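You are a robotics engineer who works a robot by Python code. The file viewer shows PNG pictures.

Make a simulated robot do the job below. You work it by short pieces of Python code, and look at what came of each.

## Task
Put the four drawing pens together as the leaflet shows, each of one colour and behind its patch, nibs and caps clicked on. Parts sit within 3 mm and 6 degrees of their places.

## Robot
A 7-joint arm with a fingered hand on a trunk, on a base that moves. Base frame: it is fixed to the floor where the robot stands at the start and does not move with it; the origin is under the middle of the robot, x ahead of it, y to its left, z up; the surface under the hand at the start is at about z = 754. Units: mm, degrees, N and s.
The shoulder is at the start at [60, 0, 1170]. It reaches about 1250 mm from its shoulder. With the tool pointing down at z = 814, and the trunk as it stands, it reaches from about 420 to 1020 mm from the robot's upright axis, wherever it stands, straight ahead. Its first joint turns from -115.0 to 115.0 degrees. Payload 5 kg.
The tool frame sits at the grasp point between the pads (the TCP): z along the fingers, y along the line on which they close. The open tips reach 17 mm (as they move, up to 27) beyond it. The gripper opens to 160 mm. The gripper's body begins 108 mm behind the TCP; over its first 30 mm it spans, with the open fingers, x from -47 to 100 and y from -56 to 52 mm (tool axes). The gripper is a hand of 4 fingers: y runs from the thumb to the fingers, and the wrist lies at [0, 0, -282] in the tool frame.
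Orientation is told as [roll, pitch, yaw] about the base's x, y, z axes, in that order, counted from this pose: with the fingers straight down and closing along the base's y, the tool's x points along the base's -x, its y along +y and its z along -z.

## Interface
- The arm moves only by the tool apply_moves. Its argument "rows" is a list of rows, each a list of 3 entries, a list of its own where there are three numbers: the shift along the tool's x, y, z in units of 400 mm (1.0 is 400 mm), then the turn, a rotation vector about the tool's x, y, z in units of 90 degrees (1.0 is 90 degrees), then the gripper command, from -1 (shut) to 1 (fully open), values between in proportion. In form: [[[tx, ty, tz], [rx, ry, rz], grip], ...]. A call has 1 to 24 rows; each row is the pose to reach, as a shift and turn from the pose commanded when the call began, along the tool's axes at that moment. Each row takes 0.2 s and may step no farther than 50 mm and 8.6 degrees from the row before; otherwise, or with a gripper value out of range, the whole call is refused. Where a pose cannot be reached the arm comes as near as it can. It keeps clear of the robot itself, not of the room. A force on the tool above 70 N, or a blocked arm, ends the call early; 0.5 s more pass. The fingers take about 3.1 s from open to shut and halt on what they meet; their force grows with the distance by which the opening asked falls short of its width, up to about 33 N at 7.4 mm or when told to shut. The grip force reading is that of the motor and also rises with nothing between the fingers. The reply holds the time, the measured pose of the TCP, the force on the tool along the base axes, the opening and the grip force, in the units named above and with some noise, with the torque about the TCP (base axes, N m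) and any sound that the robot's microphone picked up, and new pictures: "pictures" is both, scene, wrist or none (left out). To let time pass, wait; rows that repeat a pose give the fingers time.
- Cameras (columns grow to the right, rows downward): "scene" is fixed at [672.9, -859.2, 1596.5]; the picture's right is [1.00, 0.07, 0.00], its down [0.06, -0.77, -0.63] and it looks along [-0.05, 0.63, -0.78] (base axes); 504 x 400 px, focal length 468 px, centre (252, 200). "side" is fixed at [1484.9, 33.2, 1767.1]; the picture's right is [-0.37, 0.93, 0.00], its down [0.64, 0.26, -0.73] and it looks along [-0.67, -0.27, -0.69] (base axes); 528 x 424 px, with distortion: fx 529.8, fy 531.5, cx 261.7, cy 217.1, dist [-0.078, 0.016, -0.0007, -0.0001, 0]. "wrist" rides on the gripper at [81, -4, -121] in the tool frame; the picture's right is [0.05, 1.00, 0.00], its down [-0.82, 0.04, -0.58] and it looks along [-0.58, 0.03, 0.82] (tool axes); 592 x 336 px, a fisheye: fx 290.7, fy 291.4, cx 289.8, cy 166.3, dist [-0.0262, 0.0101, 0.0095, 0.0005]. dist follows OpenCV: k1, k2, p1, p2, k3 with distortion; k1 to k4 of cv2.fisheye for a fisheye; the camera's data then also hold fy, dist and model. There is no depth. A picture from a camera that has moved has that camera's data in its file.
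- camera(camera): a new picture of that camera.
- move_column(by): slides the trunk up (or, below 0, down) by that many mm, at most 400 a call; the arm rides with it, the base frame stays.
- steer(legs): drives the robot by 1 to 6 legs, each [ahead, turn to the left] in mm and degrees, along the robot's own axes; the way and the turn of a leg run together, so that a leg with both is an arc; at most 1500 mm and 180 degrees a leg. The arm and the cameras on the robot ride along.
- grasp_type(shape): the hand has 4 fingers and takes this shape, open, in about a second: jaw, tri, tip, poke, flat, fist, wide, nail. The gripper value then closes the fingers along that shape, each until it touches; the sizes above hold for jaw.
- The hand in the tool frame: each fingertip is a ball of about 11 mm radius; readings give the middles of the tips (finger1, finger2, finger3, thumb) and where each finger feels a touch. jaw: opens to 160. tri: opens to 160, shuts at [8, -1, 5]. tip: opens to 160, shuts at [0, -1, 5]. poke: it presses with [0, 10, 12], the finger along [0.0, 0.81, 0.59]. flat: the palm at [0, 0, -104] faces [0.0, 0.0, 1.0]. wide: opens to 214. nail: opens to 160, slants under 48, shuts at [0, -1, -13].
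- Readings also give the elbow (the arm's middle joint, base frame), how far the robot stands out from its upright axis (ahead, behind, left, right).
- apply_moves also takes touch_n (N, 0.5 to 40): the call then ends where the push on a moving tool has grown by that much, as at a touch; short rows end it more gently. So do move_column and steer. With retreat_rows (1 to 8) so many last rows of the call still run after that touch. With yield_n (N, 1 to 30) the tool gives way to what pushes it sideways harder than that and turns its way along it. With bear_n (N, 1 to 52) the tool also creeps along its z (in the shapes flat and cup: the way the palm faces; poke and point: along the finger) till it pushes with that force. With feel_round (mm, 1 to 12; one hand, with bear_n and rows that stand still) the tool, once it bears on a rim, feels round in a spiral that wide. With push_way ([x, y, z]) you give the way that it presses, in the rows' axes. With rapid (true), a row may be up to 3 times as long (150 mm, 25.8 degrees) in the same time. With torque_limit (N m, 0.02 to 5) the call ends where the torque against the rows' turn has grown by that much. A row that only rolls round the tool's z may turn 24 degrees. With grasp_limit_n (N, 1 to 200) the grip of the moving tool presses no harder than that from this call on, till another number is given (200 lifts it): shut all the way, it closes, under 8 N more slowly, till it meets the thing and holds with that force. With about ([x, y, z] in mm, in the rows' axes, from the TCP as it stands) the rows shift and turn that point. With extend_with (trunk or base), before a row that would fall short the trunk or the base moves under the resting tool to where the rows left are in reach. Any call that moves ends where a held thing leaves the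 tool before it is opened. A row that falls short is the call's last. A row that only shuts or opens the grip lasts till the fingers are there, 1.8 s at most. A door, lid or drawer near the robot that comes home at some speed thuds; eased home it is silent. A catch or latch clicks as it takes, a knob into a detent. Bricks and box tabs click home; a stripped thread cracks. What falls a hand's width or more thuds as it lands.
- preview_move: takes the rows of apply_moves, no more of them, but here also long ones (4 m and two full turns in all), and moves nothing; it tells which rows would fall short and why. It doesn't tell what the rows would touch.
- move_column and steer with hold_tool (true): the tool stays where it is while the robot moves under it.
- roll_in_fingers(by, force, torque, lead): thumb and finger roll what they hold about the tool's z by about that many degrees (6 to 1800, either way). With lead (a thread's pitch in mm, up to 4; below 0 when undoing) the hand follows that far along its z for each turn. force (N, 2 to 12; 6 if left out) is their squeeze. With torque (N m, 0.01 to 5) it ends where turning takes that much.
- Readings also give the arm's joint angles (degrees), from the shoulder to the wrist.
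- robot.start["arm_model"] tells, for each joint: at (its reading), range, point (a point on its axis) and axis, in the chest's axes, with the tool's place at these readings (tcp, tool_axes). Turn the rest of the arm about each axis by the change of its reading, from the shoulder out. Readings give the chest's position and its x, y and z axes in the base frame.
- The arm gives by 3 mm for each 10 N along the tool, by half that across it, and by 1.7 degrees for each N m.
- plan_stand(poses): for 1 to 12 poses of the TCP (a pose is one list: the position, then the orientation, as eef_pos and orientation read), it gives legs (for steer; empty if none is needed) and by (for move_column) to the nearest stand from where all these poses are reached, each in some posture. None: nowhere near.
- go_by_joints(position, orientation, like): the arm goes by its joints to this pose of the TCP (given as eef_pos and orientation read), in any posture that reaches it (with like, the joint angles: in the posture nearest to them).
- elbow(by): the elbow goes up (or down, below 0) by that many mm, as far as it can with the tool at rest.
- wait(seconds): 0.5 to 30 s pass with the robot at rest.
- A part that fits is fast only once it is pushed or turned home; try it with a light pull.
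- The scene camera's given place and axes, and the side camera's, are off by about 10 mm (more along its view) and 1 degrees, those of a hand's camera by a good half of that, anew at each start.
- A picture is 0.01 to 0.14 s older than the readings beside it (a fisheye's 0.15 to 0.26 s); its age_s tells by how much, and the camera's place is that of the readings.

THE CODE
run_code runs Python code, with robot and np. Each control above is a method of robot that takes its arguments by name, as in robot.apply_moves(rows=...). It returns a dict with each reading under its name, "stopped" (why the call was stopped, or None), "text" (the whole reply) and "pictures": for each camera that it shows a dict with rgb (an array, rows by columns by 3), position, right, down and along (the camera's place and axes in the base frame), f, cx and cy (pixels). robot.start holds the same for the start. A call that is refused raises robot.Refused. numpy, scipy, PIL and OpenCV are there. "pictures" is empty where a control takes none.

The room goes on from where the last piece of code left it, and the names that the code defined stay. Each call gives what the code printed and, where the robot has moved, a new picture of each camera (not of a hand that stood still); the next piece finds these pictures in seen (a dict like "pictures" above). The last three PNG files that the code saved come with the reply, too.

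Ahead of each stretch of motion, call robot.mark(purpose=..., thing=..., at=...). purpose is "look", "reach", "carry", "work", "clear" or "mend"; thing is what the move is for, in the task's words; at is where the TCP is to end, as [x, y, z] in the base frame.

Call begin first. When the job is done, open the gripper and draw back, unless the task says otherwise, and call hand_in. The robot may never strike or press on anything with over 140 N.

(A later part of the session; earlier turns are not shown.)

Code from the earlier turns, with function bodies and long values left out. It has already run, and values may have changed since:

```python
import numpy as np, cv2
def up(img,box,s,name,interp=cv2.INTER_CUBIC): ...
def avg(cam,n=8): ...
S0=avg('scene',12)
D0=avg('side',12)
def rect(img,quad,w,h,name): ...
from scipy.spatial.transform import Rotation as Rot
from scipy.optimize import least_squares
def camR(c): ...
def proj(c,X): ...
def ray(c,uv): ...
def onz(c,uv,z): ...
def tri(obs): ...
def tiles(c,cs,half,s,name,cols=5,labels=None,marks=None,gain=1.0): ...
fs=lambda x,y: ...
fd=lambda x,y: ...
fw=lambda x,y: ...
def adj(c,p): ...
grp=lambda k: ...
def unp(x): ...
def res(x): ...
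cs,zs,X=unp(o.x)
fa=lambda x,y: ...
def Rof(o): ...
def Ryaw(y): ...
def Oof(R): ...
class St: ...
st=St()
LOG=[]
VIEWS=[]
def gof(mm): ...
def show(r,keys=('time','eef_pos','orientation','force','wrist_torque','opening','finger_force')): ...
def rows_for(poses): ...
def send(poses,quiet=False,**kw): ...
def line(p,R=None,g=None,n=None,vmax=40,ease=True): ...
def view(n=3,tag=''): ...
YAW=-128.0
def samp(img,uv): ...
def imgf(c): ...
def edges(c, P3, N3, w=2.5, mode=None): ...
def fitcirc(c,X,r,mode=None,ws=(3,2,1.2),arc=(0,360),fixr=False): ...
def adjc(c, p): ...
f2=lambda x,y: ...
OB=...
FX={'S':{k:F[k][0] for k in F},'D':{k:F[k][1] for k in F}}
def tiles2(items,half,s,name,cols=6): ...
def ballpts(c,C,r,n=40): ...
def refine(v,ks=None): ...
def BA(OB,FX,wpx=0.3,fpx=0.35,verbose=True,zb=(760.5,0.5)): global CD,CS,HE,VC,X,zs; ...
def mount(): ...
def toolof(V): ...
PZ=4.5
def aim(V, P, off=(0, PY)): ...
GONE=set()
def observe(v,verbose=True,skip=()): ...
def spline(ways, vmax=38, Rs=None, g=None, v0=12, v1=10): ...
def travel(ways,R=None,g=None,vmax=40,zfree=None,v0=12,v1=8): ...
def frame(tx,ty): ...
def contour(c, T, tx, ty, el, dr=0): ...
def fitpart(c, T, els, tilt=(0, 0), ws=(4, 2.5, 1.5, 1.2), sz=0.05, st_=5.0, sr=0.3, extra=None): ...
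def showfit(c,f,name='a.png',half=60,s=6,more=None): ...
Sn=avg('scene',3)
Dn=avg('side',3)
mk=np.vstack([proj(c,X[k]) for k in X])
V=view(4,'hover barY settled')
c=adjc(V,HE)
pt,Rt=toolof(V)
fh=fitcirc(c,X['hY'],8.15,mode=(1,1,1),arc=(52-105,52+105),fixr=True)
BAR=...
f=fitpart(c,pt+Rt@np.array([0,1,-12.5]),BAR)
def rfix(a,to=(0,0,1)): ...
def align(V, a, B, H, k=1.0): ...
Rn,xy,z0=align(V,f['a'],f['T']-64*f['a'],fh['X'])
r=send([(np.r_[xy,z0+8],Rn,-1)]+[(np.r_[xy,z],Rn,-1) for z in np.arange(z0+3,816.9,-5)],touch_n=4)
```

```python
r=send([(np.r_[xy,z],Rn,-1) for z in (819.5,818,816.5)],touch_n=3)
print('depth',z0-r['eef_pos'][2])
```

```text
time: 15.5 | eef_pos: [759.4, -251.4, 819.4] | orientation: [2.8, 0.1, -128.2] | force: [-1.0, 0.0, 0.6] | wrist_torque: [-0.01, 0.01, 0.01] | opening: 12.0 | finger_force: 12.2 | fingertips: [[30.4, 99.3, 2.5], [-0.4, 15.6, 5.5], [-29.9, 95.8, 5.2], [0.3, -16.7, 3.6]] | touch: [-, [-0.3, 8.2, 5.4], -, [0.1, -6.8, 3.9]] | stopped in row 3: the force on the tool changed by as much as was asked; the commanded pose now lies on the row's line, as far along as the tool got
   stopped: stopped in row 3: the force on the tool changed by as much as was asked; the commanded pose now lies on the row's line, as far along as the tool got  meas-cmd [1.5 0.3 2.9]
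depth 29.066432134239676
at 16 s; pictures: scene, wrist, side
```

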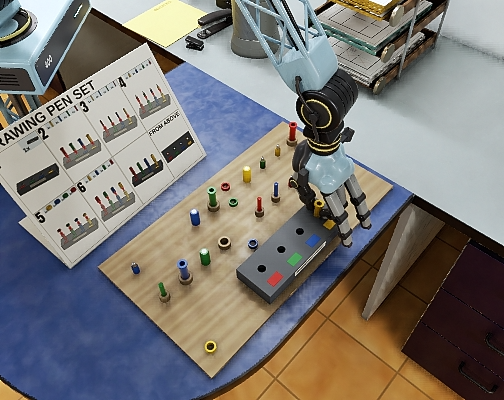

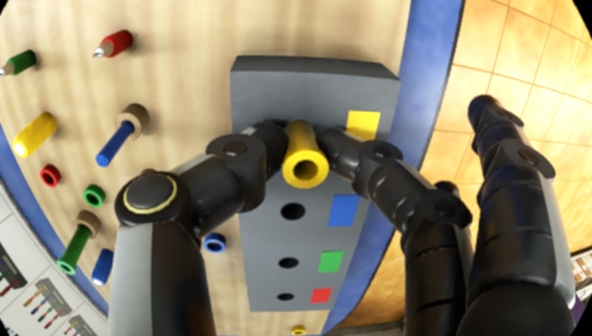

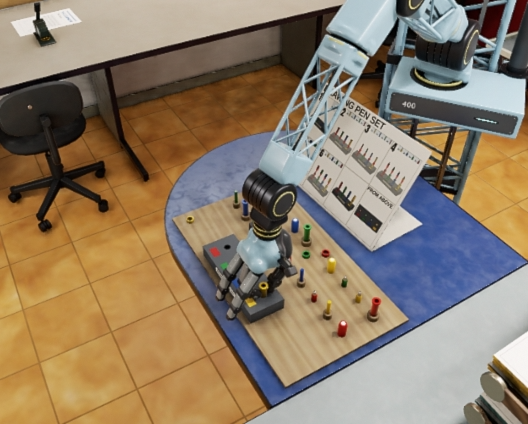

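```python
st.p=np.r_[xy,819.0]
def send(poses,quiet=False,**kw):
    p_before=st.p.copy(); R_before=st.R.copy()
    r=robot.apply_moves(rows=rows_for(poses),**kw)
    st.r=r; LOG.append((poses,kw,{k:v for k,v in r.items() if k!='pictures'}))
    st.g=poses[-1][2]; e=np.array(r['eef_pos'],float)
    if r['stopped']:
        best=None; a,Ra=p_before,R_before
        for b,Rb,_ in poses:
            d=b-a; t=np.clip((e-a)@d/max(d@d,1e-9),0,1); q=a+t*d; D=np.linalg.norm(q-e)
            if best is None or D<best[0]-1e-9: best=(D,q,Ra@Rot.from_rotvec(t*Rot.from_matrix(Ra.T@Rb).as_rotvec()).as_matrix())
            a,Ra=b,Rb
        st.p,st.R=best[1],best[2]
    else:
        st.p=np.array(poses[-1][0],float); st.R=poses[-1][1]
    if not quiet: show(r); print('   meas-cmd',(e-st.p).round(1))
    return r
# calibration with loose weights on views taken before the arm had settled
UNSET={1,2,3,5}
OB[5]={}; del OB[5]
def patchc(c,k):
    img=imgf(c); u=np.array([np.cos(np.radians(52)),np.sin(np.radians(52)),0]); w=np.array([u[1],-u[0],0]); Cc=X[k].copy()
    for it,ws in enumerate((4,2,1.5)):
        m=[]
        for d,e,hd,he in ((u,w,16,9),(w,u,10,14)):
            o=[]
            for s in (1,-1):
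                P3=Cc+s*d*hd+np.outer(np.linspace(-.6,.6,10)*he,e); ed,g=edges(c,P3,np.tile(s*d,(10,1)),ws+2)
                if (g>3).sum()<7: return None
                o.append(np.median((onz(c,ed[g>3],Cc[2])-Cc)@d))
            m.append(o)
        Cc=Cc+u*np.mean(m[0])+w*np.mean(m[1])
    return Cc,m
c=adjc(VIEWS[6],HE); o=observe(6); OB[6]=o; o['hY']=tuple(fh['uv'])
for k in ('pY','pG','pR'):
    q=patchc(c,k); print(k,(q[0]-X[k]).round(2),np.round(q[1],1)); o[k]=tuple(proj(c,q[0])[0])
for v_,ks in ((0,('pR','pG','pB','pY')),(1,('pR','pG')),(2,('pR','pG')),(3,('pG',)),(4,('pG',))):
    for k in ks:
        cc=VC.get(v_,adjc(VIEWS[v_],HE)); q=patchc(cc,k)
        if q is not None: print(v_,k,(q[0]-X[k]).round(2),np.round(q[1],1).ravel()); OB[v_][k]=tuple(proj(cc,q[0])[0])
def BA(wpx=0.25,fpx=0.35,verbose=True,zb=(760.5,0.5)):
    global HE,CS,CD,X,zs,VC
    vs=sorted(OB); nv=len(vs); ks=sorted(set(k for o in list(OB.values())+list(FX.values()) for k in o)); G=sorted(set(map(grp,ks))); gi=np.array([G.index(grp(k)) for k in ks])
    ob=[(np.array([ks.index(k) for k in o]),np.array([o[k] for k in o],float)) for o in [FX['S'],FX['D']]+[OB[v] for v in vs]]
    n0=18+6*nv
    def un(x):
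        cs=[adj(S0,x[0:6]),adj(D0,x[6:12])]+[adjc(adj(VIEWS[v],x[18+6*i:24+6*i]),x[12:18]) for i,v in enumerate(vs)]
        z=x[n0:n0+len(G)]; return cs,np.c_[x[n0+len(G):].reshape(-1,2),z[gi]]
    sg=np.array([7,7,7,.6,.6,.6]*2+[4,4,4,.4,.4,.4]+sum([[1.5,1.5,3,.15,.15,.8] if v in UNSET else [.5,.5,.5,.06,.06,.06] for v in vs],[]))
    def res(x):
        cs,P=un(x)
        return np.concatenate([((proj(c,P[i])-u)/(fpx if j<2 else wpx)).ravel() for j,(c,(i,u)) in enumerate(zip(cs,ob))]+[x[:n0]/sg,[(x[n0+G.index('brd')]-zb[0])/zb[1]]])
    x0=np.r_[CS,CD,HE,np.zeros(6*nv),[np.mean([X[k][2] for k in ks if grp(k)==g]) for g in G],np.ravel([X[k][:2] for k in ks])]
    o=least_squares(res,x0,loss='soft_l1',f_scale=1.5); cs,P=un(o.x); HE=o.x[12:18].copy(); CS,CD=o.x[:6].copy(),o.x[6:12].copy()
    VC={v:cs[2+i] for i,v in enumerate(vs)}
    for k,p in zip(ks,P): X[k]=p
    zs=dict(zip(G,o.x[n0:n0+len(G)]))
    if verbose:
        sd=np.sqrt(np.diag(np.linalg.pinv(o.jac.T@o.jac)))
        print('HE',HE.round(2),'sd',sd[12:18].round(2),'S',CS.round(2),'D',CD.round(2)); print({k:round(float(v),1) for k,v in zs.items()})
        print('view corr',{v:a.round(2).tolist() for v,a in list(zip(vs,o.x[18:n0].reshape(-1,6)))[-7:]}); print('rms px',[float(np.sqrt(np.mean((proj(c,P[i])-u)**2)).round(2)) for c,(i,u) in zip(cs,ob)])
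BA(); print({k:X[k].round(1).tolist() for k in X if k[0]=='h' or k[:3]=='bar'})
# clearance model
def hand_pts(w):
    def cap(a,b,ra,rb,n=7): return [(*(np.array(a)+(np.array(b)-a)*t),ra+(rb-ra)*t) for t in np.linspace(0,1,n)]
    h=w/2; P=[]
    P+=cap((0,h+11,5.5),(0,h+33,-10),11,13)+cap((0,h+33,-10),(0,h+52,-45),13,15)+cap((0,h+52,-45),(0,35,-110),15,16)
    P+=cap((0,-h-13,3.5),(0,-h-28,-18),13,15)+cap((0,-h-28,-18),(0,-h-52,-52),15,19)+cap((0,-h-52,-52),(0,-40,-115),19,19)
    for x in (30,-30):
        for tip in ((x,124,-14),(x,108,-2),(x,92,7)): P+=cap(tip,(x,35,-110),11.5,16,12)
    P+=[(81,-4,-121,28),(0,0,-130,60)]
    return np.array(P)
hu=np.array([np.cos(np.radians(52)),np.sin(np.radians(52))]); hw=np.array([hu[1],-hu[0]])
PEN={'Y':832.5}
DIM={'bar':11,'ref':5,'nib':7.5,'rin':11,'cap':10}
LA,LB,LT=np.array([245,-394,755.]),np.array([484,-51,755.]),np.array([364,33,1020.]); Ln=np.cross(LB-LA,LT-LB); Ln/=np.linalg.norm(Ln); Ln*=np.sign(Ln[2])
def clear(p,R,w,ignore=(),gone=None,pen=None,who=False):
    gone=GONE if gone is None else gone; pen=PEN if pen is None else pen
    H=hand_pts(w); C=p+H[:,:3]@R.T; rr=H[:,3]; D={}
    def cyl(xy,r,z): return (np.hypot(np.maximum(np.linalg.norm(C[:,:2]-xy,axis=1)-r,0),np.maximum(C[:,2]-z,0))-rr).min()
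    for k in X:
        if k[:3] in DIM and k not in ignore:
            if k not in gone: D[k]=cyl(X[k][:2],DIM[k[:3]],X[k][2])
            if k[:3] in('bar','ref'): D['col'+k]=cyl(X[k][:2],14 if k[:3]=='bar' else 10,777)
    for k,z in pen.items():
        if 'h'+k not in ignore: D['pen'+k]=cyl(X['h'+k][:2],11,z)
    q=C[:,:2]-(X['hG'][:2]+X['hB'][:2])/2; a=np.maximum(np.abs(q@hu)-126,0); b=np.maximum(np.abs(q@hw-10)-46,0)
    D['holder']=(np.sqrt(a*a+b*b+np.maximum(C[:,2]-798.5,0)**2)-rr).min(); D['leaflet']=((C-LA)@Ln-rr).min()
    k=min(D,key=D.get); return (round(float(D[k]),1),k) if who else D[k]
ROLL=2.6
Rg=lambda y,roll=None:Rof([ROLL if roll is None else roll,0,y])
gone=set(GONE); pen=dict(PEN)
for k,zp,w,top in [(f'bar{c}',807,32,832.5) for c in 'GBR']+[(f'ref{c}',808,24,842) for c in 'YBGR']+[(f'nib{c}',776,28,868) for c in 'YBGR']+[(f'rin{c}',772,34,868) for c in 'YBGR']+[(f'cap{c}',788,32,885) for c in 'YBGR']:
    s=' '.join(f"{y}:{clear(np.r_[X[k][:2],zp+4.5],Rg(y),w,(k,'col'+k),gone,pen):.0f}" for y in range(-248,-7,15)); print(k,s)
    gone.add(k); pen[k[3]]=top
```

```text
hR [1.7  0.43] 7.69 0.05
   hG [1.67 0.56] 7.88 0.07
pY [2.14 0.11 0.  ] [[ 15.3 -15.3]
 [  9.3  -9.3]]
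pG [1.54 0.27 0.  ] [[ 15.3 -15.3]
 [  9.   -9. ]]
pR [1.11 0.36 0.  ] [[ 15.2 -15.2]
 [  9.   -9. ]]
0 pR [-0.24  0.14  0.  ] [ 15.  -15.    9.2  -9.2]
0 pG [-0.02 -0.07  0.  ] [ 15.  -15.    9.1  -9.1]
0 pB [ 3.59 -2.82  0.  ] [ 15.  -15.   13.5 -13.5]
0 pY [ 0.33 -0.1   0.  ] [ 15.6 -15.6   9.8  -9.8]
1 pR [ 2.66 -2.09  0.  ] [ 15.2 -15.2  13.3 -13.3]
1 pG [-0.05  0.13  0.  ] [ 15.  -15.    9.1  -9.1]
2 pR [ 2.85 -2.44  0.  ] [ 15.1 -15.1  13.4 -13.3]
4 pG [ 0.28 -1.76  0.  ] [ 14.9 -14.9   8.7  -8.7]
HE [-6.5   0.95  3.77 -0.65  0.28  0.08] sd [0.72 0.86 1.04 0.09 0.14 0.16] S [ 5.51 -5.66  7.92 -0.58  0.88  0.16] D [ 1.06  0.41  3.04 -0.2   0.51 -0.3 ]
{'bar': 824.5, 'brd': 760.5, 'cap': 802.6, 'hol': 798.8, 'nib': 795.7, 'ref': 817.8, 'rin': 770.2}
view corr {0: [-0.05, -0.03, 0.23, -0.0, -0.0, -0.01], 1: [1.54, -0.27, 1.19, 0.08, -0.08, 0.2], 2: [-0.61, -0.52, 0.17, 0.05, 0.0, 0.01], 3: [0.1, -0.15, -0.13, -0.06, -0.04, -0.03], 4: [0.63, 0.54, -0.44, -0.0, -0.0, -0.0], 6: [-0.81, -0.3, 0.09, -0.0, 0.02, 0.02]}
rms px [0.21, 0.23, 0.27, 0.34, 0.51, 0.03, 0.15, 0.3]
{'hR': [647.0, -393.4, 798.8], 'hG': [683.8, -346.5, 798.8], 'hB': [720.7, -299.3, 798.8], 'hY': [757.8, -252.0, 798.8], 'barR': [698.3, -0.4, 824.5], 'barG': [526.7, -221.0, 824.5], 'barB': [494.2, -407.7, 824.5], 'barY': [562.9, -320.1, 824.5]}
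barG -248:12 -233:5 -218:3 -203:6 -188:12 -173:20 -158:17 -143:20 -128:9 -113:-9 -98:10 -83:-8 -68:3 -53:-3 -38:3 -23:-3 -8:6
barB -248:6 -233:-2 -218:-7 -203:-1 -188:10 -173:17 -158:25 -143:32 -128:29 -113:8 -98:3 -83:13 -68:0 -53:-0 -38:-4 -23:0 -8:10
barR -248:11 -233:4 -218:10 -203:4 -188:4 -173:-9 -158:1 -143:-10 -128:9 -113:-5 -98:1 -83:22 -68:16 -53:11 -38:9 -23:11 -8:16
refY -248:7 -233:-10 -218:6 -203:-10 -188:1 -173:14 -158:4 -143:9 -128:30 -113:34 -98:28 -83:21 -68:13 -53:8 -38:6 -23:8 -8:13
refB -248:11 -233:1 -218:-4 -203:1 -188:0 -173:-10 -158:-2 -143:-12 -128:-0 -113:-12 -98:-2 -83:-0 -68:11 -53:3 -38:-0 -23:3 -8:7
refG -248:25 -233:23 -218:22 -203:23 -188:25 -173:29 -158:33 -143:38 -128:37 -113:39 -98:35 -83:27 -68:5 -53:-3 -38:14 -23:-3 -8:6
refR -248:19 -233:20 -218:24 -203:14 -188:0 -173:-12 -158:-0 -143:-12 -128:-0 -113:-12 -98:-0 -83:-12 -68:0 -53:5 -38:20 -23:5 -8:1
nibY -248:4 -233:-12 -218:-11 -203:-12 -188:1 -173:-11 -158:-0 -143:-12 -128:4 -113:-12 -98:-1 -83:-12 -68:-2 -53:-5 -38:-9 -23:-5 -8:6
nibB -248:34 -233:53 -218:64 -203:62 -188:42 -173:21 -158:0 -143:-11 -128:1 -113:-11 -98:-1 -83:-11 -68:-6 -53:7 -38:32 -23:19 -8:36
nibG -248:-4 -233:-8 -218:-13 -203:-9 -188:-1 -173:-9 -158:-4 -143:-12 -128:4 -113:-12 -98:-4 -83:-9 -68:-2 -53:-9 -38:-16 -23:-10 -8:1
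nibR -248:-2 -233:-6 -218:-0 -203:-6 -188:-12 -173:-12 -158:-12 -143:-12 -128:-12 -113:-7 -98:14 -83:17 -68:4 -53:-12 -38:0 -23:-12 -8:4
rinY -248:60 -233:53 -218:51 -203:53 -188:60 -173:70 -158:66 -143:59 -128:58 -113:62 -98:61 -83:34 -68:4 -53:-3 -38:1 -23:-3 -8:2
rinB -248:-11 -233:-10 -218:-12 -203:-12 -188:-14 -173:-13 -158:-13 -143:-15 -128:-13 -113:-15 -98:-14 -83:-15 -68:-13 -53:-12 -38:-12 -23:-9 -8:-11
rinG -248:-12 -233:-9 -218:-12 -203:-9 -188:-2 -173:-5 -158:-4 -143:-3 -128:2 -113:1 -98:-12 -83:-12 -68:-13 -53:-11 -38:-12 -23:-3 -8:-7
rinR -248:-16 -233:-16 -218:-10 -203:-3 -188:-11 -173:5 -158:1 -143:-5 -128:2 -113:-8 -98:4 -83:-4 -68:-14 -53:-14 -38:-3 -23:-2 -8:-1
capY -248:6 -233:1 -218:13 -203:1 -188:5 -173:1 -158:5 -143:1 -128:9 -113:1 -98:5 -83:24 -68:22 -53:23 -38:41 -23:33 -8:45
capB -248:10 -233:5 -218:4 -203:6 -188:-2 -173:-12 -158:3 -143:-12 -128:4 -113:1 -98:3 -83:18 -68:12 -53:8 -38:7 -23:8 -8:13
capG -248:8 -233:2 -218:4 -203:2 -188:9 -173:16 -158:18 -143:-5 -128:-12 -113:-12 -98:-12 -83:-12 -68:-11 -53:5 -38:3 -23:5 -8:9
capR -248:15 -233:10 -218:8 -203:10 -188:15 -173:12 -158:28 -143:31 -128:29 -113:31 -98:27 -83:19 -68:13 -53:8 -38:7 -23:8 -8:13
at 16 s; pictures: none, as the robot has not moved
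```

```python
def patchc(c,k):
    u=np.r_[hu,0]; w=np.r_[hw,0]; Cc=X[k].copy()
    for it,ws in enumerate((3,2,1.5)):
        m=[]
        for d,e,hd,he in ((u,w,15.1,9),(w,u,9.1,14)):
            o=[]
            for s in (1,-1):
                P3=Cc+s*d*hd+np.outer(np.linspace(-.6,.6,10)*he,e); ed,g=edges(c,P3,np.tile(s*d,(10,1)),ws)
                if (g>3).sum()<8: return None
                o.append(np.median((onz(c,ed[g>3],Cc[2])-Cc)@d))
            m.append(o)
        Cc=Cc+u*np.mean(m[0])+w*np.mean(m[1])
    return Cc if abs(m[0][0]-m[0][1]-30.3)<1.0 and abs(m[1][0]-m[1][1]-18.3)<1.0 else None
for v_,k in ((0,'pB'),(0,'pY'),(1,'pR'),(2,'pR'),(4,'pG')):
    q=patchc(VC[v_],k); print(v_,k,None if q is None else (q-X[k]).round(2))
    if q is None or v_==4: OB[v_].pop(k,None)
    else: OB[v_][k]=tuple(proj(VC[v_],q)[0])
BA()
def settle(tag,n=4):
    r=robot.wait(seconds=0.5); st.r=r
    return view(n,tag)
PY=0.4
def tcp_for(P,R,off=None):  # TCP that puts the pinch point on P
    return np.asarray(P,float)-R@np.array([0,PY if off is None else off,PZ])
robot.mark(purpose='clear',thing='yellow barrel',at=[*st.p[:2],870])
r=send([(st.p,st.R,gof(32))])
R=Rg(-140); k='barG'; ph=tcp_for([*X[k][:2],X[k][2]+25],R)
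robot.mark(purpose='reach',thing='green barrel',at=list(tcp_for([*X[k][:2],807.5],R)))
ps=travel([[*st.p[:2],875],[*ph[:2],875],ph],R,gof(34),zfree=(35,0)); print([p[0].round(0).tolist() for p in ps])
r=send(ps)
V=settle('pre barG'); c=adjc(V,HE); pt,Rt=toolof(V); print(pt-st.p)
f=fitcirc(c,X[k],5.4,mode=(1,1,1)); print(f['X']-X[k],f['r'],Rt.T@(f['X']-pt))
observe(len(VIEWS)-1);
```

```text
0 pB None
0 pY None
1 pR None
2 pR [-1.01  0.9   0.  ]
4 pG None
HE [-6.59  0.71  3.86 -0.67  0.3   0.09] sd [0.71 0.86 1.02 0.09 0.13 0.16] S [ 4.68 -5.97  6.72 -0.53  0.85  0.13] D [ 1.06  1.41  1.19 -0.24  0.56 -0.26]
{'bar': 824.4, 'brd': 760.5, 'cap': 802.5, 'hol': 798.4, 'nib': 795.6, 'ref': 817.6, 'rin': 770.3}
view corr {0: [-0.04, -0.05, 0.26, -0.01, -0.0, -0.02], 1: [1.46, -0.04, 1.14, 0.03, -0.08, 0.25], 2: [-0.73, -0.4, 0.22, 0.01, -0.02, 0.04], 3: [0.08, -0.2, -0.08, -0.04, -0.03, -0.01], 4: [0.58, 0.49, -0.33, -0.0, -0.01, 0.0], 6: [-0.7, -0.29, -0.02, 0.0, 0.02, 0.01]}
rms px [0.17, 0.2, 0.07, 0.07, 0.06, 0.02, 0.09, 0.08]
time: 17.3 | eef_pos: [759.5, -251.3, 819.0] | orientation: [2.8, 0.1, -128.2] | force: [0.6, 0.8, -0.4] | mean force: [-0.33, -0.18, 0.61] | wrist_torque: [0.03, 0.01, -0.01] | opening: 32.0 | finger_force: 0.1 | fingertips: [[30.6, 120.6, -11.0], [0.6, 25.2, 6.3], [-29.5, 122.6, -13.4], [-0.2, -28.0, 4.5]]
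   meas-cmd [1.6 0.4 0. ]
[[758.0, -252.0, 830.0], [758.0, -252.0, 852.0], [739.0, -249.0, 875.0], [704.0, -244.0, 875.0], [669.0, -240.0, 875.0], [634.0, -235.0, 875.0], [599.0, -230.0, 875.0], [564.0, -226.0, 875.0], [534.0, -222.0, 875.0], [526.0, -220.0, 861.0], [526.0, -220.0, 854.0]]
time: 20.0 | eef_pos: [527.0, -221.5, 851.2] | orientation: [2.6, 0.1, -139.9] | force: [0.5, -1.0, 0.2] | wrist_torque: [0.0, 0.01, -0.01] | opening: 33.7 | finger_force: 0.0 | fingertips: [[29.7, 124.6, -14.5], [0.1, 27.2, 5.8], [-30.3, 117.5, -8.9], [0.0, -29.0, 3.9]]
   meas-cmd [ 0.6 -1.  -2.7]
view 7 pre barG cam in tool [  82.8   -4.6 -122.9]
[1.14048941 0.97060804 0.82924886]
[-0.06846978  1.36765829  0.        ] 5.455420556471811 [-0.70782181 -1.83565061 30.2537555 ]
   hG [0.46 1.26] 7.99 0.06
   hB [0.58 0.96] 8.04 0.04
   barG [-0.07  1.37] 5.46 0.12
   capB [-0.1   1.18] 5.23 0.06
at 21 s; pictures: scene, wrist, side
```

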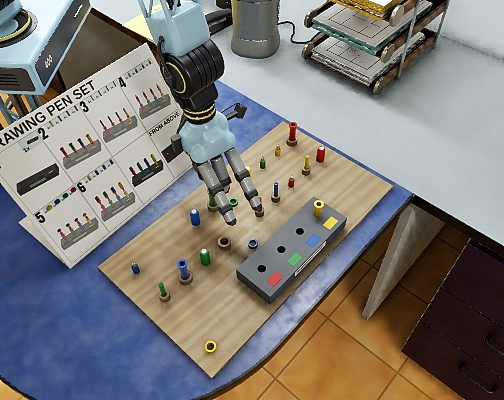

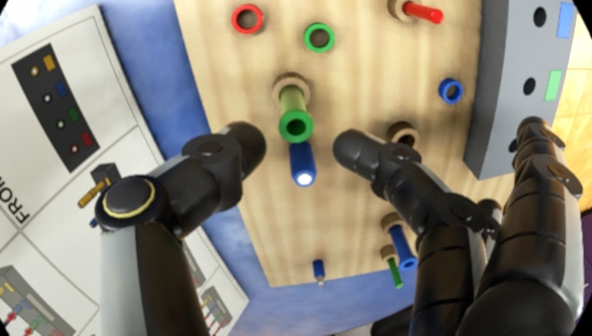

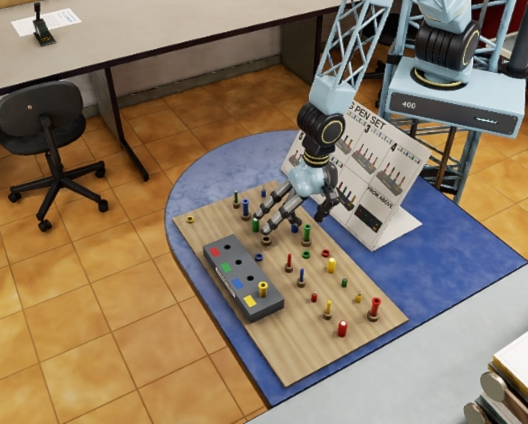

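```python
def loc(v,verbose=True):
    V=VIEWS[v]; o=OB.get(v,{}); pt,Rt=toolof(V); dc=V['cmd'][0]-pt
    ks=list(o); P=np.array([X[k] for k in ks]).reshape(-1,3); U=np.array([o[k] for k in ks]).reshape(-1,2)
    def res(p):
        r=[p[:3]/0.8,p[3:]/0.06,(p[:3]-dc)/1.0]
        if ks: r.append(((proj(adjc(adj(V,p),HE),P)-U)/0.35).ravel())
        return np.concatenate(r)
    s=least_squares(res,np.zeros(6),loss='soft_l1',f_scale=1.5); W=adj(V,s.x)
    if verbose: print('loc',len(ks),'marks corr',s.x.round(2),'tool-cmd',(toolof(W)[0]-V['cmd'][0]).round(2))
    return W
def go_down(xy,z,R,g0,g1,first=0.7):
    z0=st.p[2]; L=z0-z; n=max(3,int(np.ceil(L/14))+1); v=np.ones(n); v[0]=0.6; v[-1]=0.45; s=np.cumsum(v)/v.sum()
    return [(np.r_[xy if i else st.p[:2]+(xy-st.p[:2])*first,z0-L*a],R,gof(g0+(g1-g0)*a)) for i,a in enumerate(s)]
W=loc(7); c=adjc(W,HE); f=fitcirc(c,X[k],5.4,mode=(1,1,1)); pt,Rt=toolof(W); print(f['X']-X[k])
pg=W['cmd'][0]+(np.r_[f['X'][:2],807.8]-(pt+Rt@np.array([0,PY,PZ]))); print(pg,pg-tcp_for([*X[k][:2],807.8],R))
r=send(go_down(pg[:2],pg[2],R,34,28)+[(pg,R,gof(12.5))],grasp_limit_n=12)
GONE.add(k)
V=view(3,'grip barG'); c=adjc(V,HE); pt,Rt=toolof(V)
f=fitcirc(c,pt+Rt@np.array([0,0,-12.2]),5.45,mode=(1,1,1)); print(f['X']-X[k],f['r'],Rt.T@(f['X']-pt))
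up(V['rgb'],(170,40,430,260),4,'a.png')
```

```text
loc 4 marks corr [-0.15 -1.42 -0.45 -0.02  0.    0.  ] tool-cmd [ 1.   -0.49  0.4 ]
[-0.06374445  0.08533026  0.        ]
[ 525.30856623 -219.89949388  811.88018577] [-1.0623147   0.56681456 -0.3970366 ]
time: 23.2 | eef_pos: [525.3, -219.4, 812.7] | orientation: [2.7, 0.0, -140.0] | force: [0.0, 0.2, -0.7] | wrist_torque: [-0.01, 0.04, -0.01] | opening: 14.3 | finger_force: 9.6 | fingertips: [[30.3, 112.8, -5.9], [0.0, 14.5, 5.4], [-30.9, 110.8, -4.7], [0.5, -17.9, 3.1]] | touch: [-, [-0.8, 6.8, 4.8], -, [0.5, -7.5, 4.3]]
   meas-cmd [-0.   0.5  0.8]
view 8 grip barG cam in tool [  82.5   -4.1 -120.8]
[-0.9398892   4.41471887  1.75858532] 5.490573312417915 [  0.81037707  -0.91946339 -12.24212612]
at 23 s; pictures: scene, wrist, side, a.png
```

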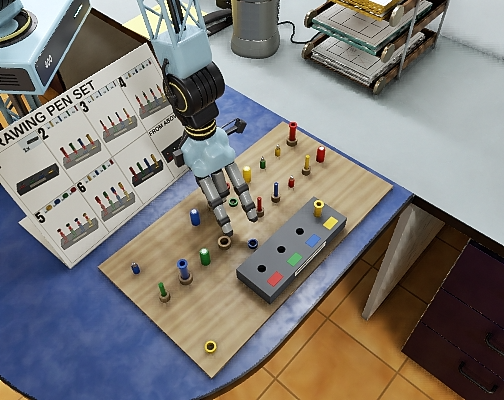

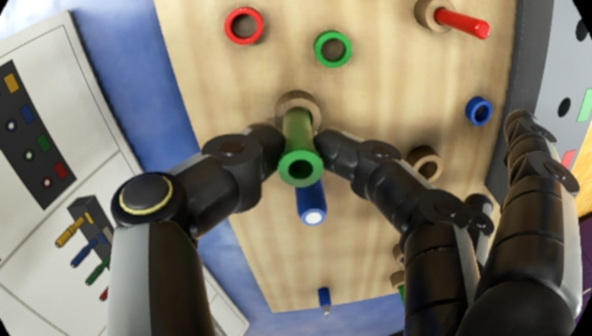

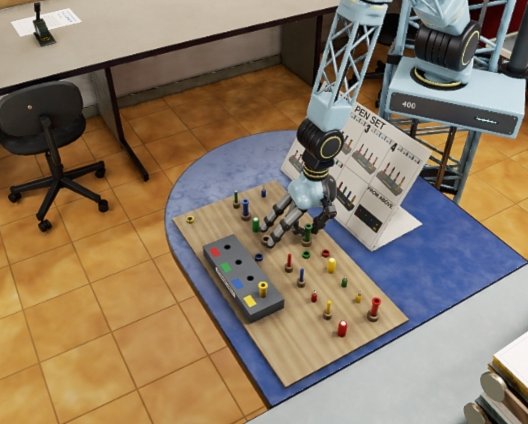

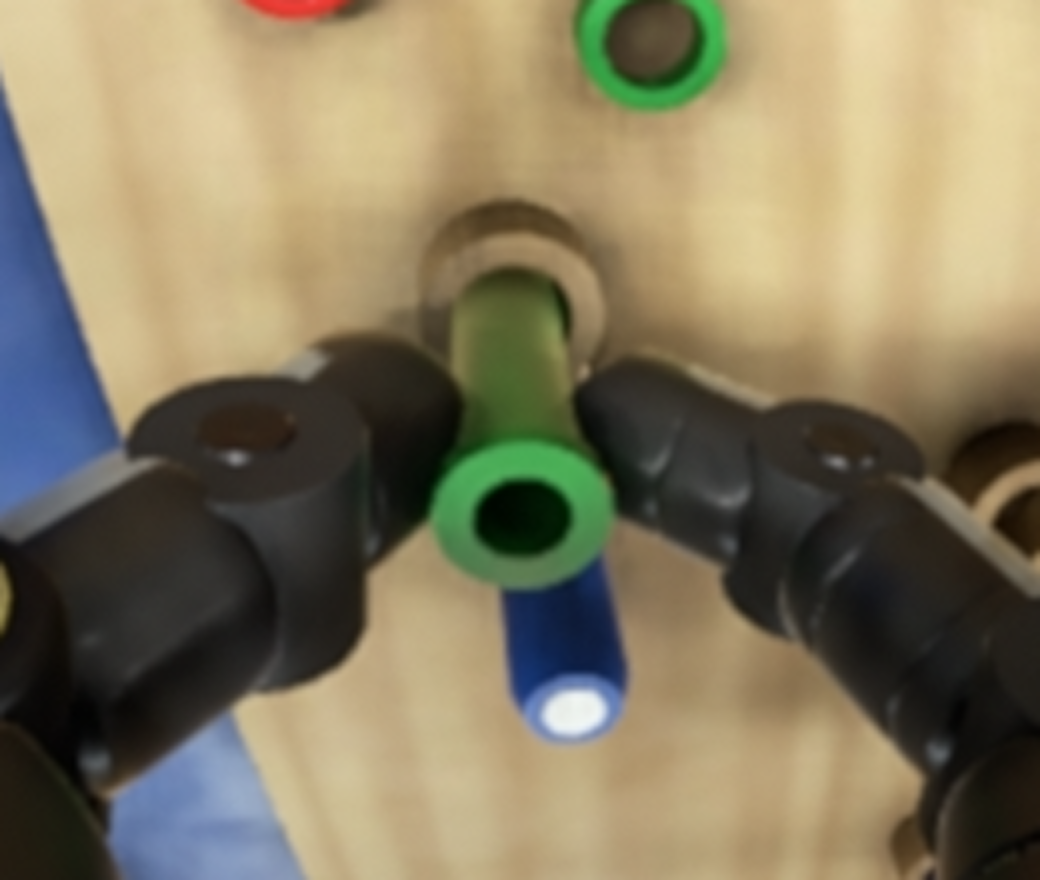

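```python
RP=Rg(YAW)
def hover_bar(col):
    h=X['h'+col]; ph=tcp_for([h[0],h[1],798.5+47+13],RP,0)
    robot.mark(purpose='carry',thing=NAME[col]+' barrel',at=[ph[0],ph[1],819])
    ps=travel([[*st.p[:2],CZ],[*ph[:2],CZ],ph],RP,zfree=(30,8)); print([p[0].round(0).tolist() for p in ps])
    send(ps); V=settle('hover bar'+col); return meas_bar(col)
def obs2(v,verbose=False,skip=()):
    o=observe(v,verbose,skip); c=adjc(VIEWS[v],HE)
    for k in ('pR','pG','pB','pY'):
        uv=proj(c,X[k])[0]
        if 20<uv[0]<570 and 20<uv[1]<316 and k not in skip:
            q=patchc(c,k)
            if q is not None and np.linalg.norm(q-X[k])<3.5: o[k]=tuple(proj(c,q)[0])
    if o: OB[v]=o
    print('marks',list(o)); return o
def meas_bar(col):
    v=len(VIEWS)-1; obs2(v,skip=('h'+col,)); W=loc(v); c=adjc(W,HE); pt,Rt=toolof(W)
    fh=fitcirc(c,X['h'+col],8.15,mode=(1,1,1),arc=(52-100,52+100),fixr=True); print('hole-map',(fh['X']-X['h'+col]).round(2),'in tool',(Rt.T@(fh['X']-pt)).round(2))
    els=BAR[:4]+[('bot',('c',64,6.7,(-45,45),tuple(-np.array(CV[col]))))]
    f=fitpart(c,pt+Rt@np.array([0,0,-12.3]),els,ws=(5,3,1.5,1.2))
    print('top',(Rt.T@(f['T']-pt)).round(2),'bottom',(Rt.T@(f['T']-64*f['a']-pt)).round(2),f['tilt'].round(2),f['dr'],f['rms'])
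    showfit(c,f,more=fh['e']); return W,f,fh
NAME=dict(R='red',G='green',B='blue',Y='yellow'); CV=dict(R=(1,0,0),G=(0.3,1,0),B=(0,0.3,1),Y=(1,1,0)); CZ=888
W,f,fh=hover_bar('G')
```

```text
[[525.0, -220.0, 824.0], [525.0, -220.0, 848.0], [530.0, -224.0, 883.0], [560.0, -248.0, 888.0], [591.0, -272.0, 888.0], [621.0, -297.0, 888.0], [652.0, -321.0, 888.0], [678.0, -342.0, 888.0], [684.0, -346.0, 871.0], [684.0, -346.0, 863.0]]
time: 25.7 | eef_pos: [682.5, -345.0, 861.9] | orientation: [2.5, 0.0, -128.0] | force: [0.3, -0.4, -1.2] | wrist_torque: [-0.02, -0.03, 0.0] | opening: 13.0 | finger_force: 1.7 | fingertips: [[30.1, 98.9, 2.9], [0.3, 16.4, 6.6], [-30.4, 99.0, 3.2], [-0.4, -17.9, 4.4]] | touch: [-, [-1.1, 7.1, 5.6], -, [0.7, -8.6, 2.7]]
   meas-cmd [-1.3  1.4 -1.1]
view 9 hover barG cam in tool [  80.3   -4.4 -121.8]
marks ['capB', 'pG']
loc 2 marks corr [ 0.66 -1.03 -1.06 -0.01 -0.01  0.  ] tool-cmd [-1.9  0.4  0.2]
hole-map [0.29 0.37 0.  ] in tool [ 1.35 -1.14 64.77]
top [  1.7   -0.29 -12.31] bottom [ 1.02 -2.9  51.63] [0.08 0.75] {'b': -0.14, 'bore': -0.1, 'bot': -0.08, 'fl': -0.22} [0.09, 0.15, 0.06, 0.07, 0.26]
at 26 s; pictures: scene, wrist, side, a.png
```

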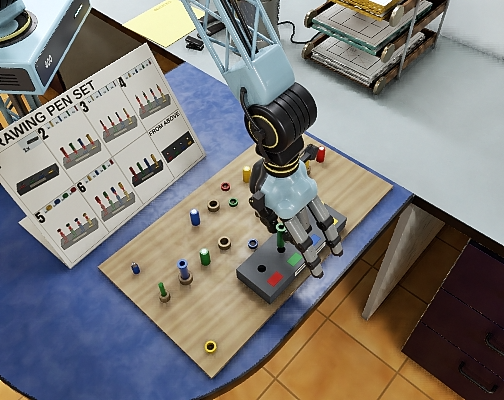

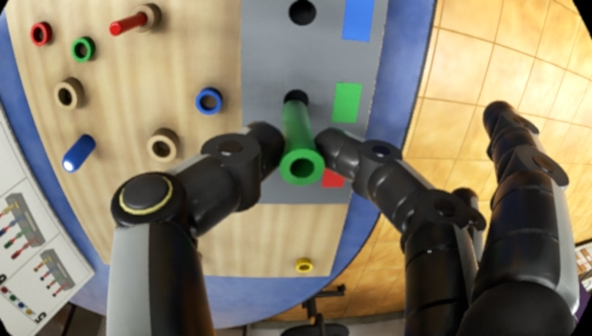

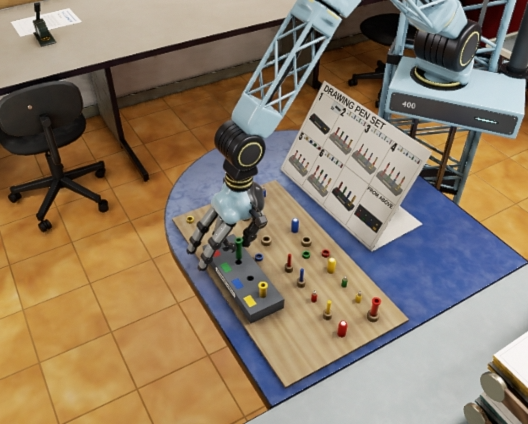

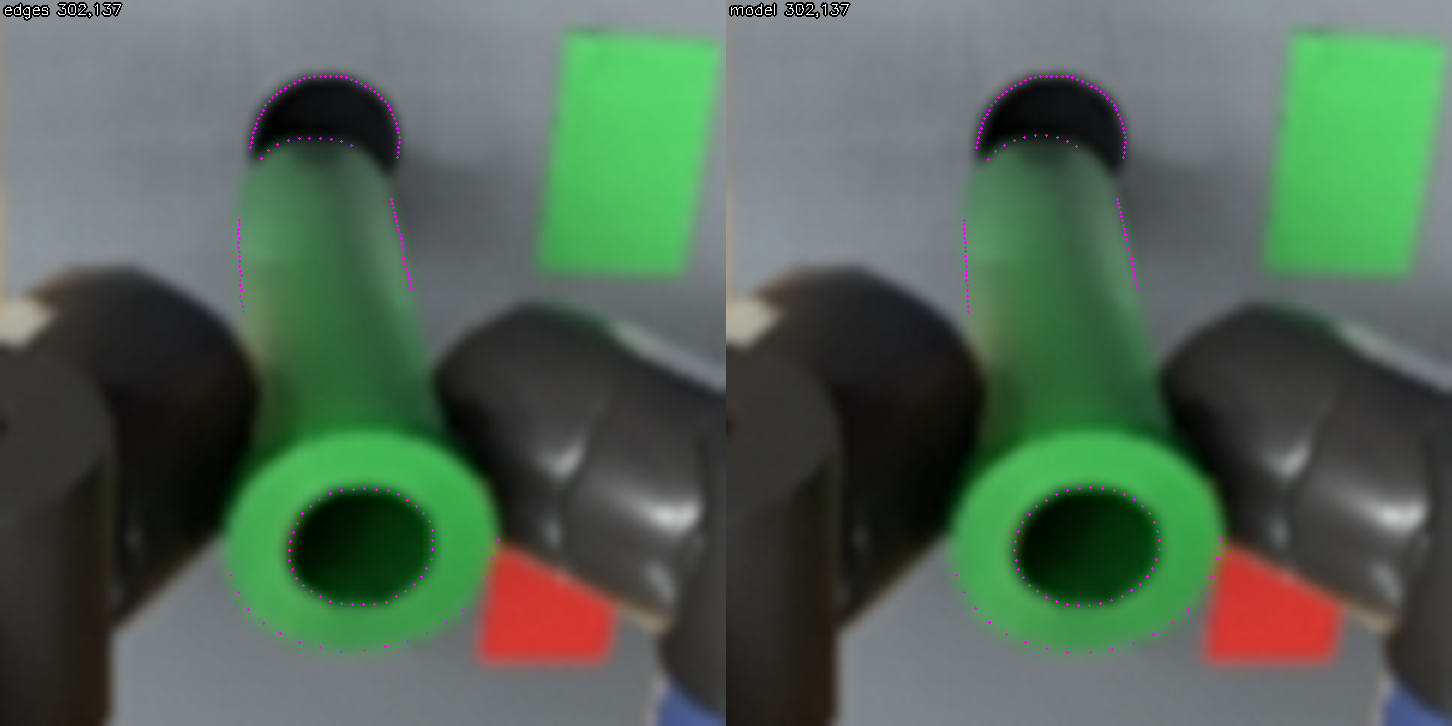

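```python
RAD={'h':8.0,'bar':5.3,'cap':5.3}
def observe(v,verbose=True,skip=()):
    c=adjc(VIEWS[v],HE); o={}
    for k in X:
        t='h' if k[0]=='h' else k[:3]
        if t not in RAD or k in GONE or k in skip or k=='capY': continue
        uv=proj(c,X[k])[0]
        if not(8<uv[0]<584 and 8<uv[1]<328): continue
        for w0 in (3.5,6):
            f=fitcirc(c,X[k],RAD[t],mode=(-1,-1,-1) if t=='cap' else (1,1,1),ws=(w0,2,1.5,1.0))
            if f is not None and abs(f['r']-RAD[t])<0.55 and f['rms']<0.16 and f['n']>=36 and np.linalg.norm(f['X']-X[k])<5.5:
                o[k]=tuple(f['uv'])
                if verbose: print('  ',k,(f['X']-X[k])[:2].round(2),round(f['r'],2),round(f['rms'],2))
                break
    if o: OB[v]=o
    return o
GONE.add('hY')
obs2(8,True); obs2(9,True,skip=('hG',)); OB[9]['hG']=tuple(fh['uv'])
BA()
for v_ in sorted(OB):
    print(v_,VIEWS[v_]['tag'],'eef-cmd',(VIEWS[v_]['eef']-VIEWS[v_]['cmd'][0]).round(1),end=' '); loc(v_)
```

```text
hG [1.61 1.69] 7.99 0.1
   capB [0.48 1.28] 5.16 0.08
marks ['hG', 'capB']
   hB [-0.43  1.06] 8.32 0.04
   capB [-2.39  1.26] 5.5 0.13
marks ['hB', 'capB', 'pG']
HE [-5.86  0.55  4.57 -0.7   0.19  0.29] sd [0.56 0.8  0.92 0.09 0.1  0.12] S [ 3.21 -5.36  6.04 -0.52  0.88 -0.07] D [ 1.74 -1.3   0.35 -0.25  0.55 -0.47]
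{'bar': 824.3, 'brd': 760.5, 'cap': 802.5, 'hol': 798.3, 'nib': 795.6, 'ref': 817.5, 'rin': 770.3}
view corr {2: [-0.75, 0.79, 0.76, 0.07, -0.0, 0.06], 3: [0.05, 1.06, 0.46, -0.02, -0.0, 0.02], 4: [0.48, 1.79, 0.17, 0.01, -0.0, 0.03], 6: [-0.71, -0.03, 0.05, 0.0, 0.02, 0.01], 7: [0.23, -0.07, -0.05, -0.0, 0.0, 0.02], 8: [-0.46, -0.55, -0.16, -0.02, -0.0, -0.05], 9: [0.18, -0.29, -0.54, -0.01, -0.03, 0.0]}
rms px [0.18, 0.2, 0.06, 0.07, 0.08, 0.03, 0.09, 0.06, 0.06, 0.12, 0.11]
0 start eef-cmd [0. 0. 0.] loc 14 marks corr [ 0.09 -0.29  0.4   0.   -0.01 -0.01] tool-cmd [-0.08  0.86  0.26]
1 way1 eef-cmd [-0.1  0.2 -0.4] loc 10 marks corr [ 1.6   0.7   1.    0.01 -0.05  0.16] tool-cmd [0.78 0.54 0.74]
2 pre barY eef-cmd [-1.4 -0.6 -0.3] loc 11 marks corr [-0.61  0.87  0.65  0.03  0.02  0.03] tool-cmd [-2.17  0.17  0.36]
3 at barY eef-cmd [ 0.5 -0.3 -0.7] loc 5 marks corr [0.08 0.96 0.45 0.01 0.   0.  ] tool-cmd [-0.27  1.24  0.76]
4 grip barY eef-cmd [-0.4  0.  -0.1] loc 5 marks corr [0.55 1.75 0.17 0.02 0.01 0.02] tool-cmd [-0.99  0.7   0.04]
6 hover barY settled eef-cmd [0.1 0.8 0.5] loc 6 marks corr [-0.72 -0.06 -0.11 -0.01  0.02  0.  ] tool-cmd [-0.59 -0.05  1.41]
7 pre barG eef-cmd [ 0.7 -1.  -2.6] loc 4 marks corr [ 0.15 -0.14 -0.14  0.   -0.01  0.02] tool-cmd [1.34 0.81 0.68]
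8 grip barG eef-cmd [-0.   0.5  0.8] loc 2 marks corr [-0.62 -0.72 -0.34 -0.01 -0.01 -0.02] tool-cmd [0.23 1.   1.75]
9 hover barG eef-cmd [-1.3  1.5 -1. ] loc 4 marks corr [ 0.31 -0.4  -0.72  0.    0.   -0.01] tool-cmd [-2.3   1.07  0.53]
at 26 s; pictures: none, as the robot has not moved
```

```python
W=loc(9); c=adjc(W,HE); pt,Rt=toolof(W)
fh=fitcirc(c,X['hG'],8.15,mode=(1,1,1),arc=(52-100,52+100),fixr=True)
els=BAR[:4]+[('bot',('c',64,6.7,(-45,45),(-.3,-1,0)))]
f=fitpart(c,pt+Rt@np.array([0,0,-11.7]),els,ws=(5,3,1.5,1.2)); print(f['tilt'],fh['X']-(f['T']-64*f['a']))
Rn,xy,z0=align(W,f['a'],f['T']-64*f['a'],fh['X'],k=0); print(Oof(Rn),xy-st.p[:2],z0)
r=send([(np.r_[xy,z0+8],Rn,st.g),(np.r_[xy,z0+5],Rn,st.g)])
V=settle('hover2 barG'); v=len(VIEWS)-1; obs2(v,skip=('hG',)); W=loc(v); c=adjc(W,HE); pt,Rt=toolof(W)
f=fitpart(c,pt+Rt@np.array([0,0,-11.7]),els,ws=(5,3,1.5,1.2)); print(f['tilt'],X['hG']-(f['T']-64*f['a']),Rt.T@(f['T']-pt))
showfit(c,f)
```

```text
loc 4 marks corr [ 0.31 -0.4  -0.72  0.    0.   -0.01] tool-cmd [-2.3   1.07  0.53]
[0.08766013 0.7614774 ] [  2.10076727  -1.16889374 -12.89506635]
[   2.6    0.  -128. ] [ 2.10076727 -1.16889374] 850.1003012163993
time: 27.2 | eef_pos: [684.7, -347.4, 853.8] | orientation: [2.8, 0.0, -127.9] | force: [0.5, 0.1, -0.6] | wrist_torque: [-0.01, 0.01, -0.01] | opening: 12.5 | finger_force: 1.9 | fingertips: [[30.3, 103.2, -0.1], [0.3, 16.4, 6.6], [-29.8, 102.7, 1.5], [-0.4, -17.9, 4.4]] | touch: [-, [-1.3, 6.9, 6.4], -, [1.2, -7.8, 4.0]]
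   meas-cmd [-1.2  0.2 -1.3]
view 10 hover2 barG cam in tool [  81.4   -3.6 -121.5]
marks ['hB', 'capB', 'pG']
loc 3 marks corr [-1.23 -0.64 -0.82 -0.01  0.01 -0.03] tool-cmd [-1.97  0.89  0.72]
[-0.21500899  1.3384135 ] [-0.76389372  0.41761704 -5.19996035] [ 1.63412537e+00  1.11452936e-02 -1.16978875e+01]
at 28 s; pictures: scene, wrist, side, a.png
```

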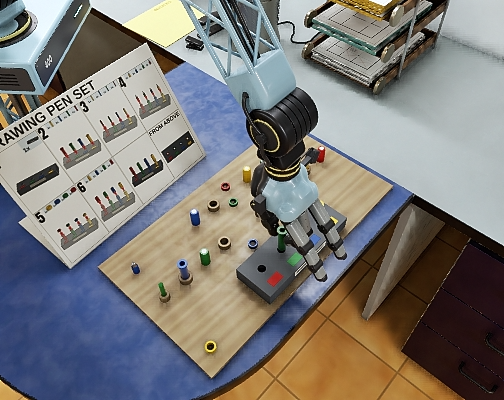

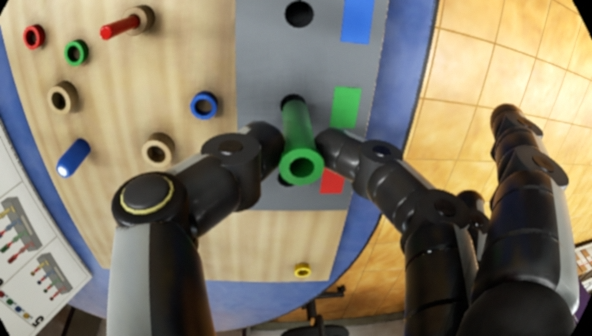

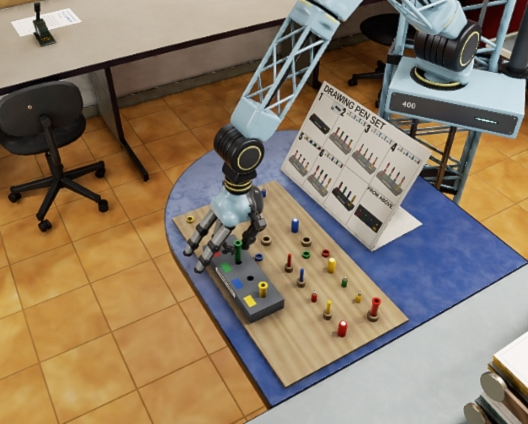

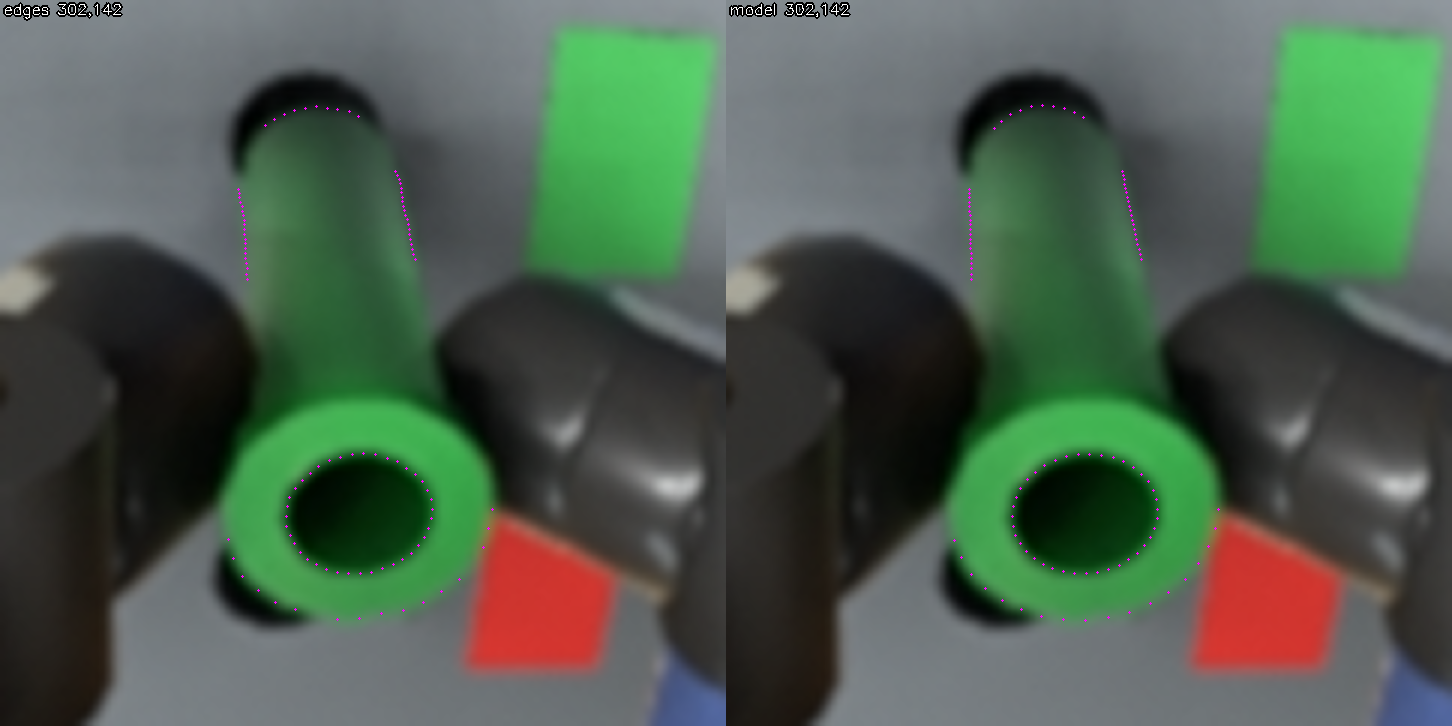

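```python
Rn,xy,z0=align(W,f['a'],f['T']-64*f['a'],X['hG'],k=0)
def down(xy,R,zs,g=None,**kw):
    g=st.g if g is None else g
    return send([(np.r_[xy,z],R,g) for z in zs],**kw)
r=down(xy,Rn,list(np.arange(z0+1,z0-26,-5))+[z0-27.5,z0-30,z0-32],touch_n=3)
print('depth',z0-st.p[2],z0-r['eef_pos'][2])
```

```text
time: 30.1 | eef_pos: [685.5, -346.5, 821.9] | orientation: [2.8, 0.0, -127.9] | force: [0.2, -0.3, 2.1] | wrist_torque: [0.03, 0.0, 0.03] | opening: 13.0 | finger_force: 5.4 | fingertips: [[29.3, 97.8, 3.3], [0.3, 16.4, 6.6], [-30.3, 97.4, 3.6], [0.7, -18.1, 3.9]] | touch: [-, [0.3, 6.7, 5.0], -, [-0.2, -8.1, 4.0]] | stopped in row 9: the force on the tool changed by as much as was asked; the commanded pose now lies on the row's line, as far along as the tool got
   meas-cmd [0.4 0.7 0. ]
depth 28.00034086222888 28.00034086222888
at 30 s; pictures: scene, wrist, side
```

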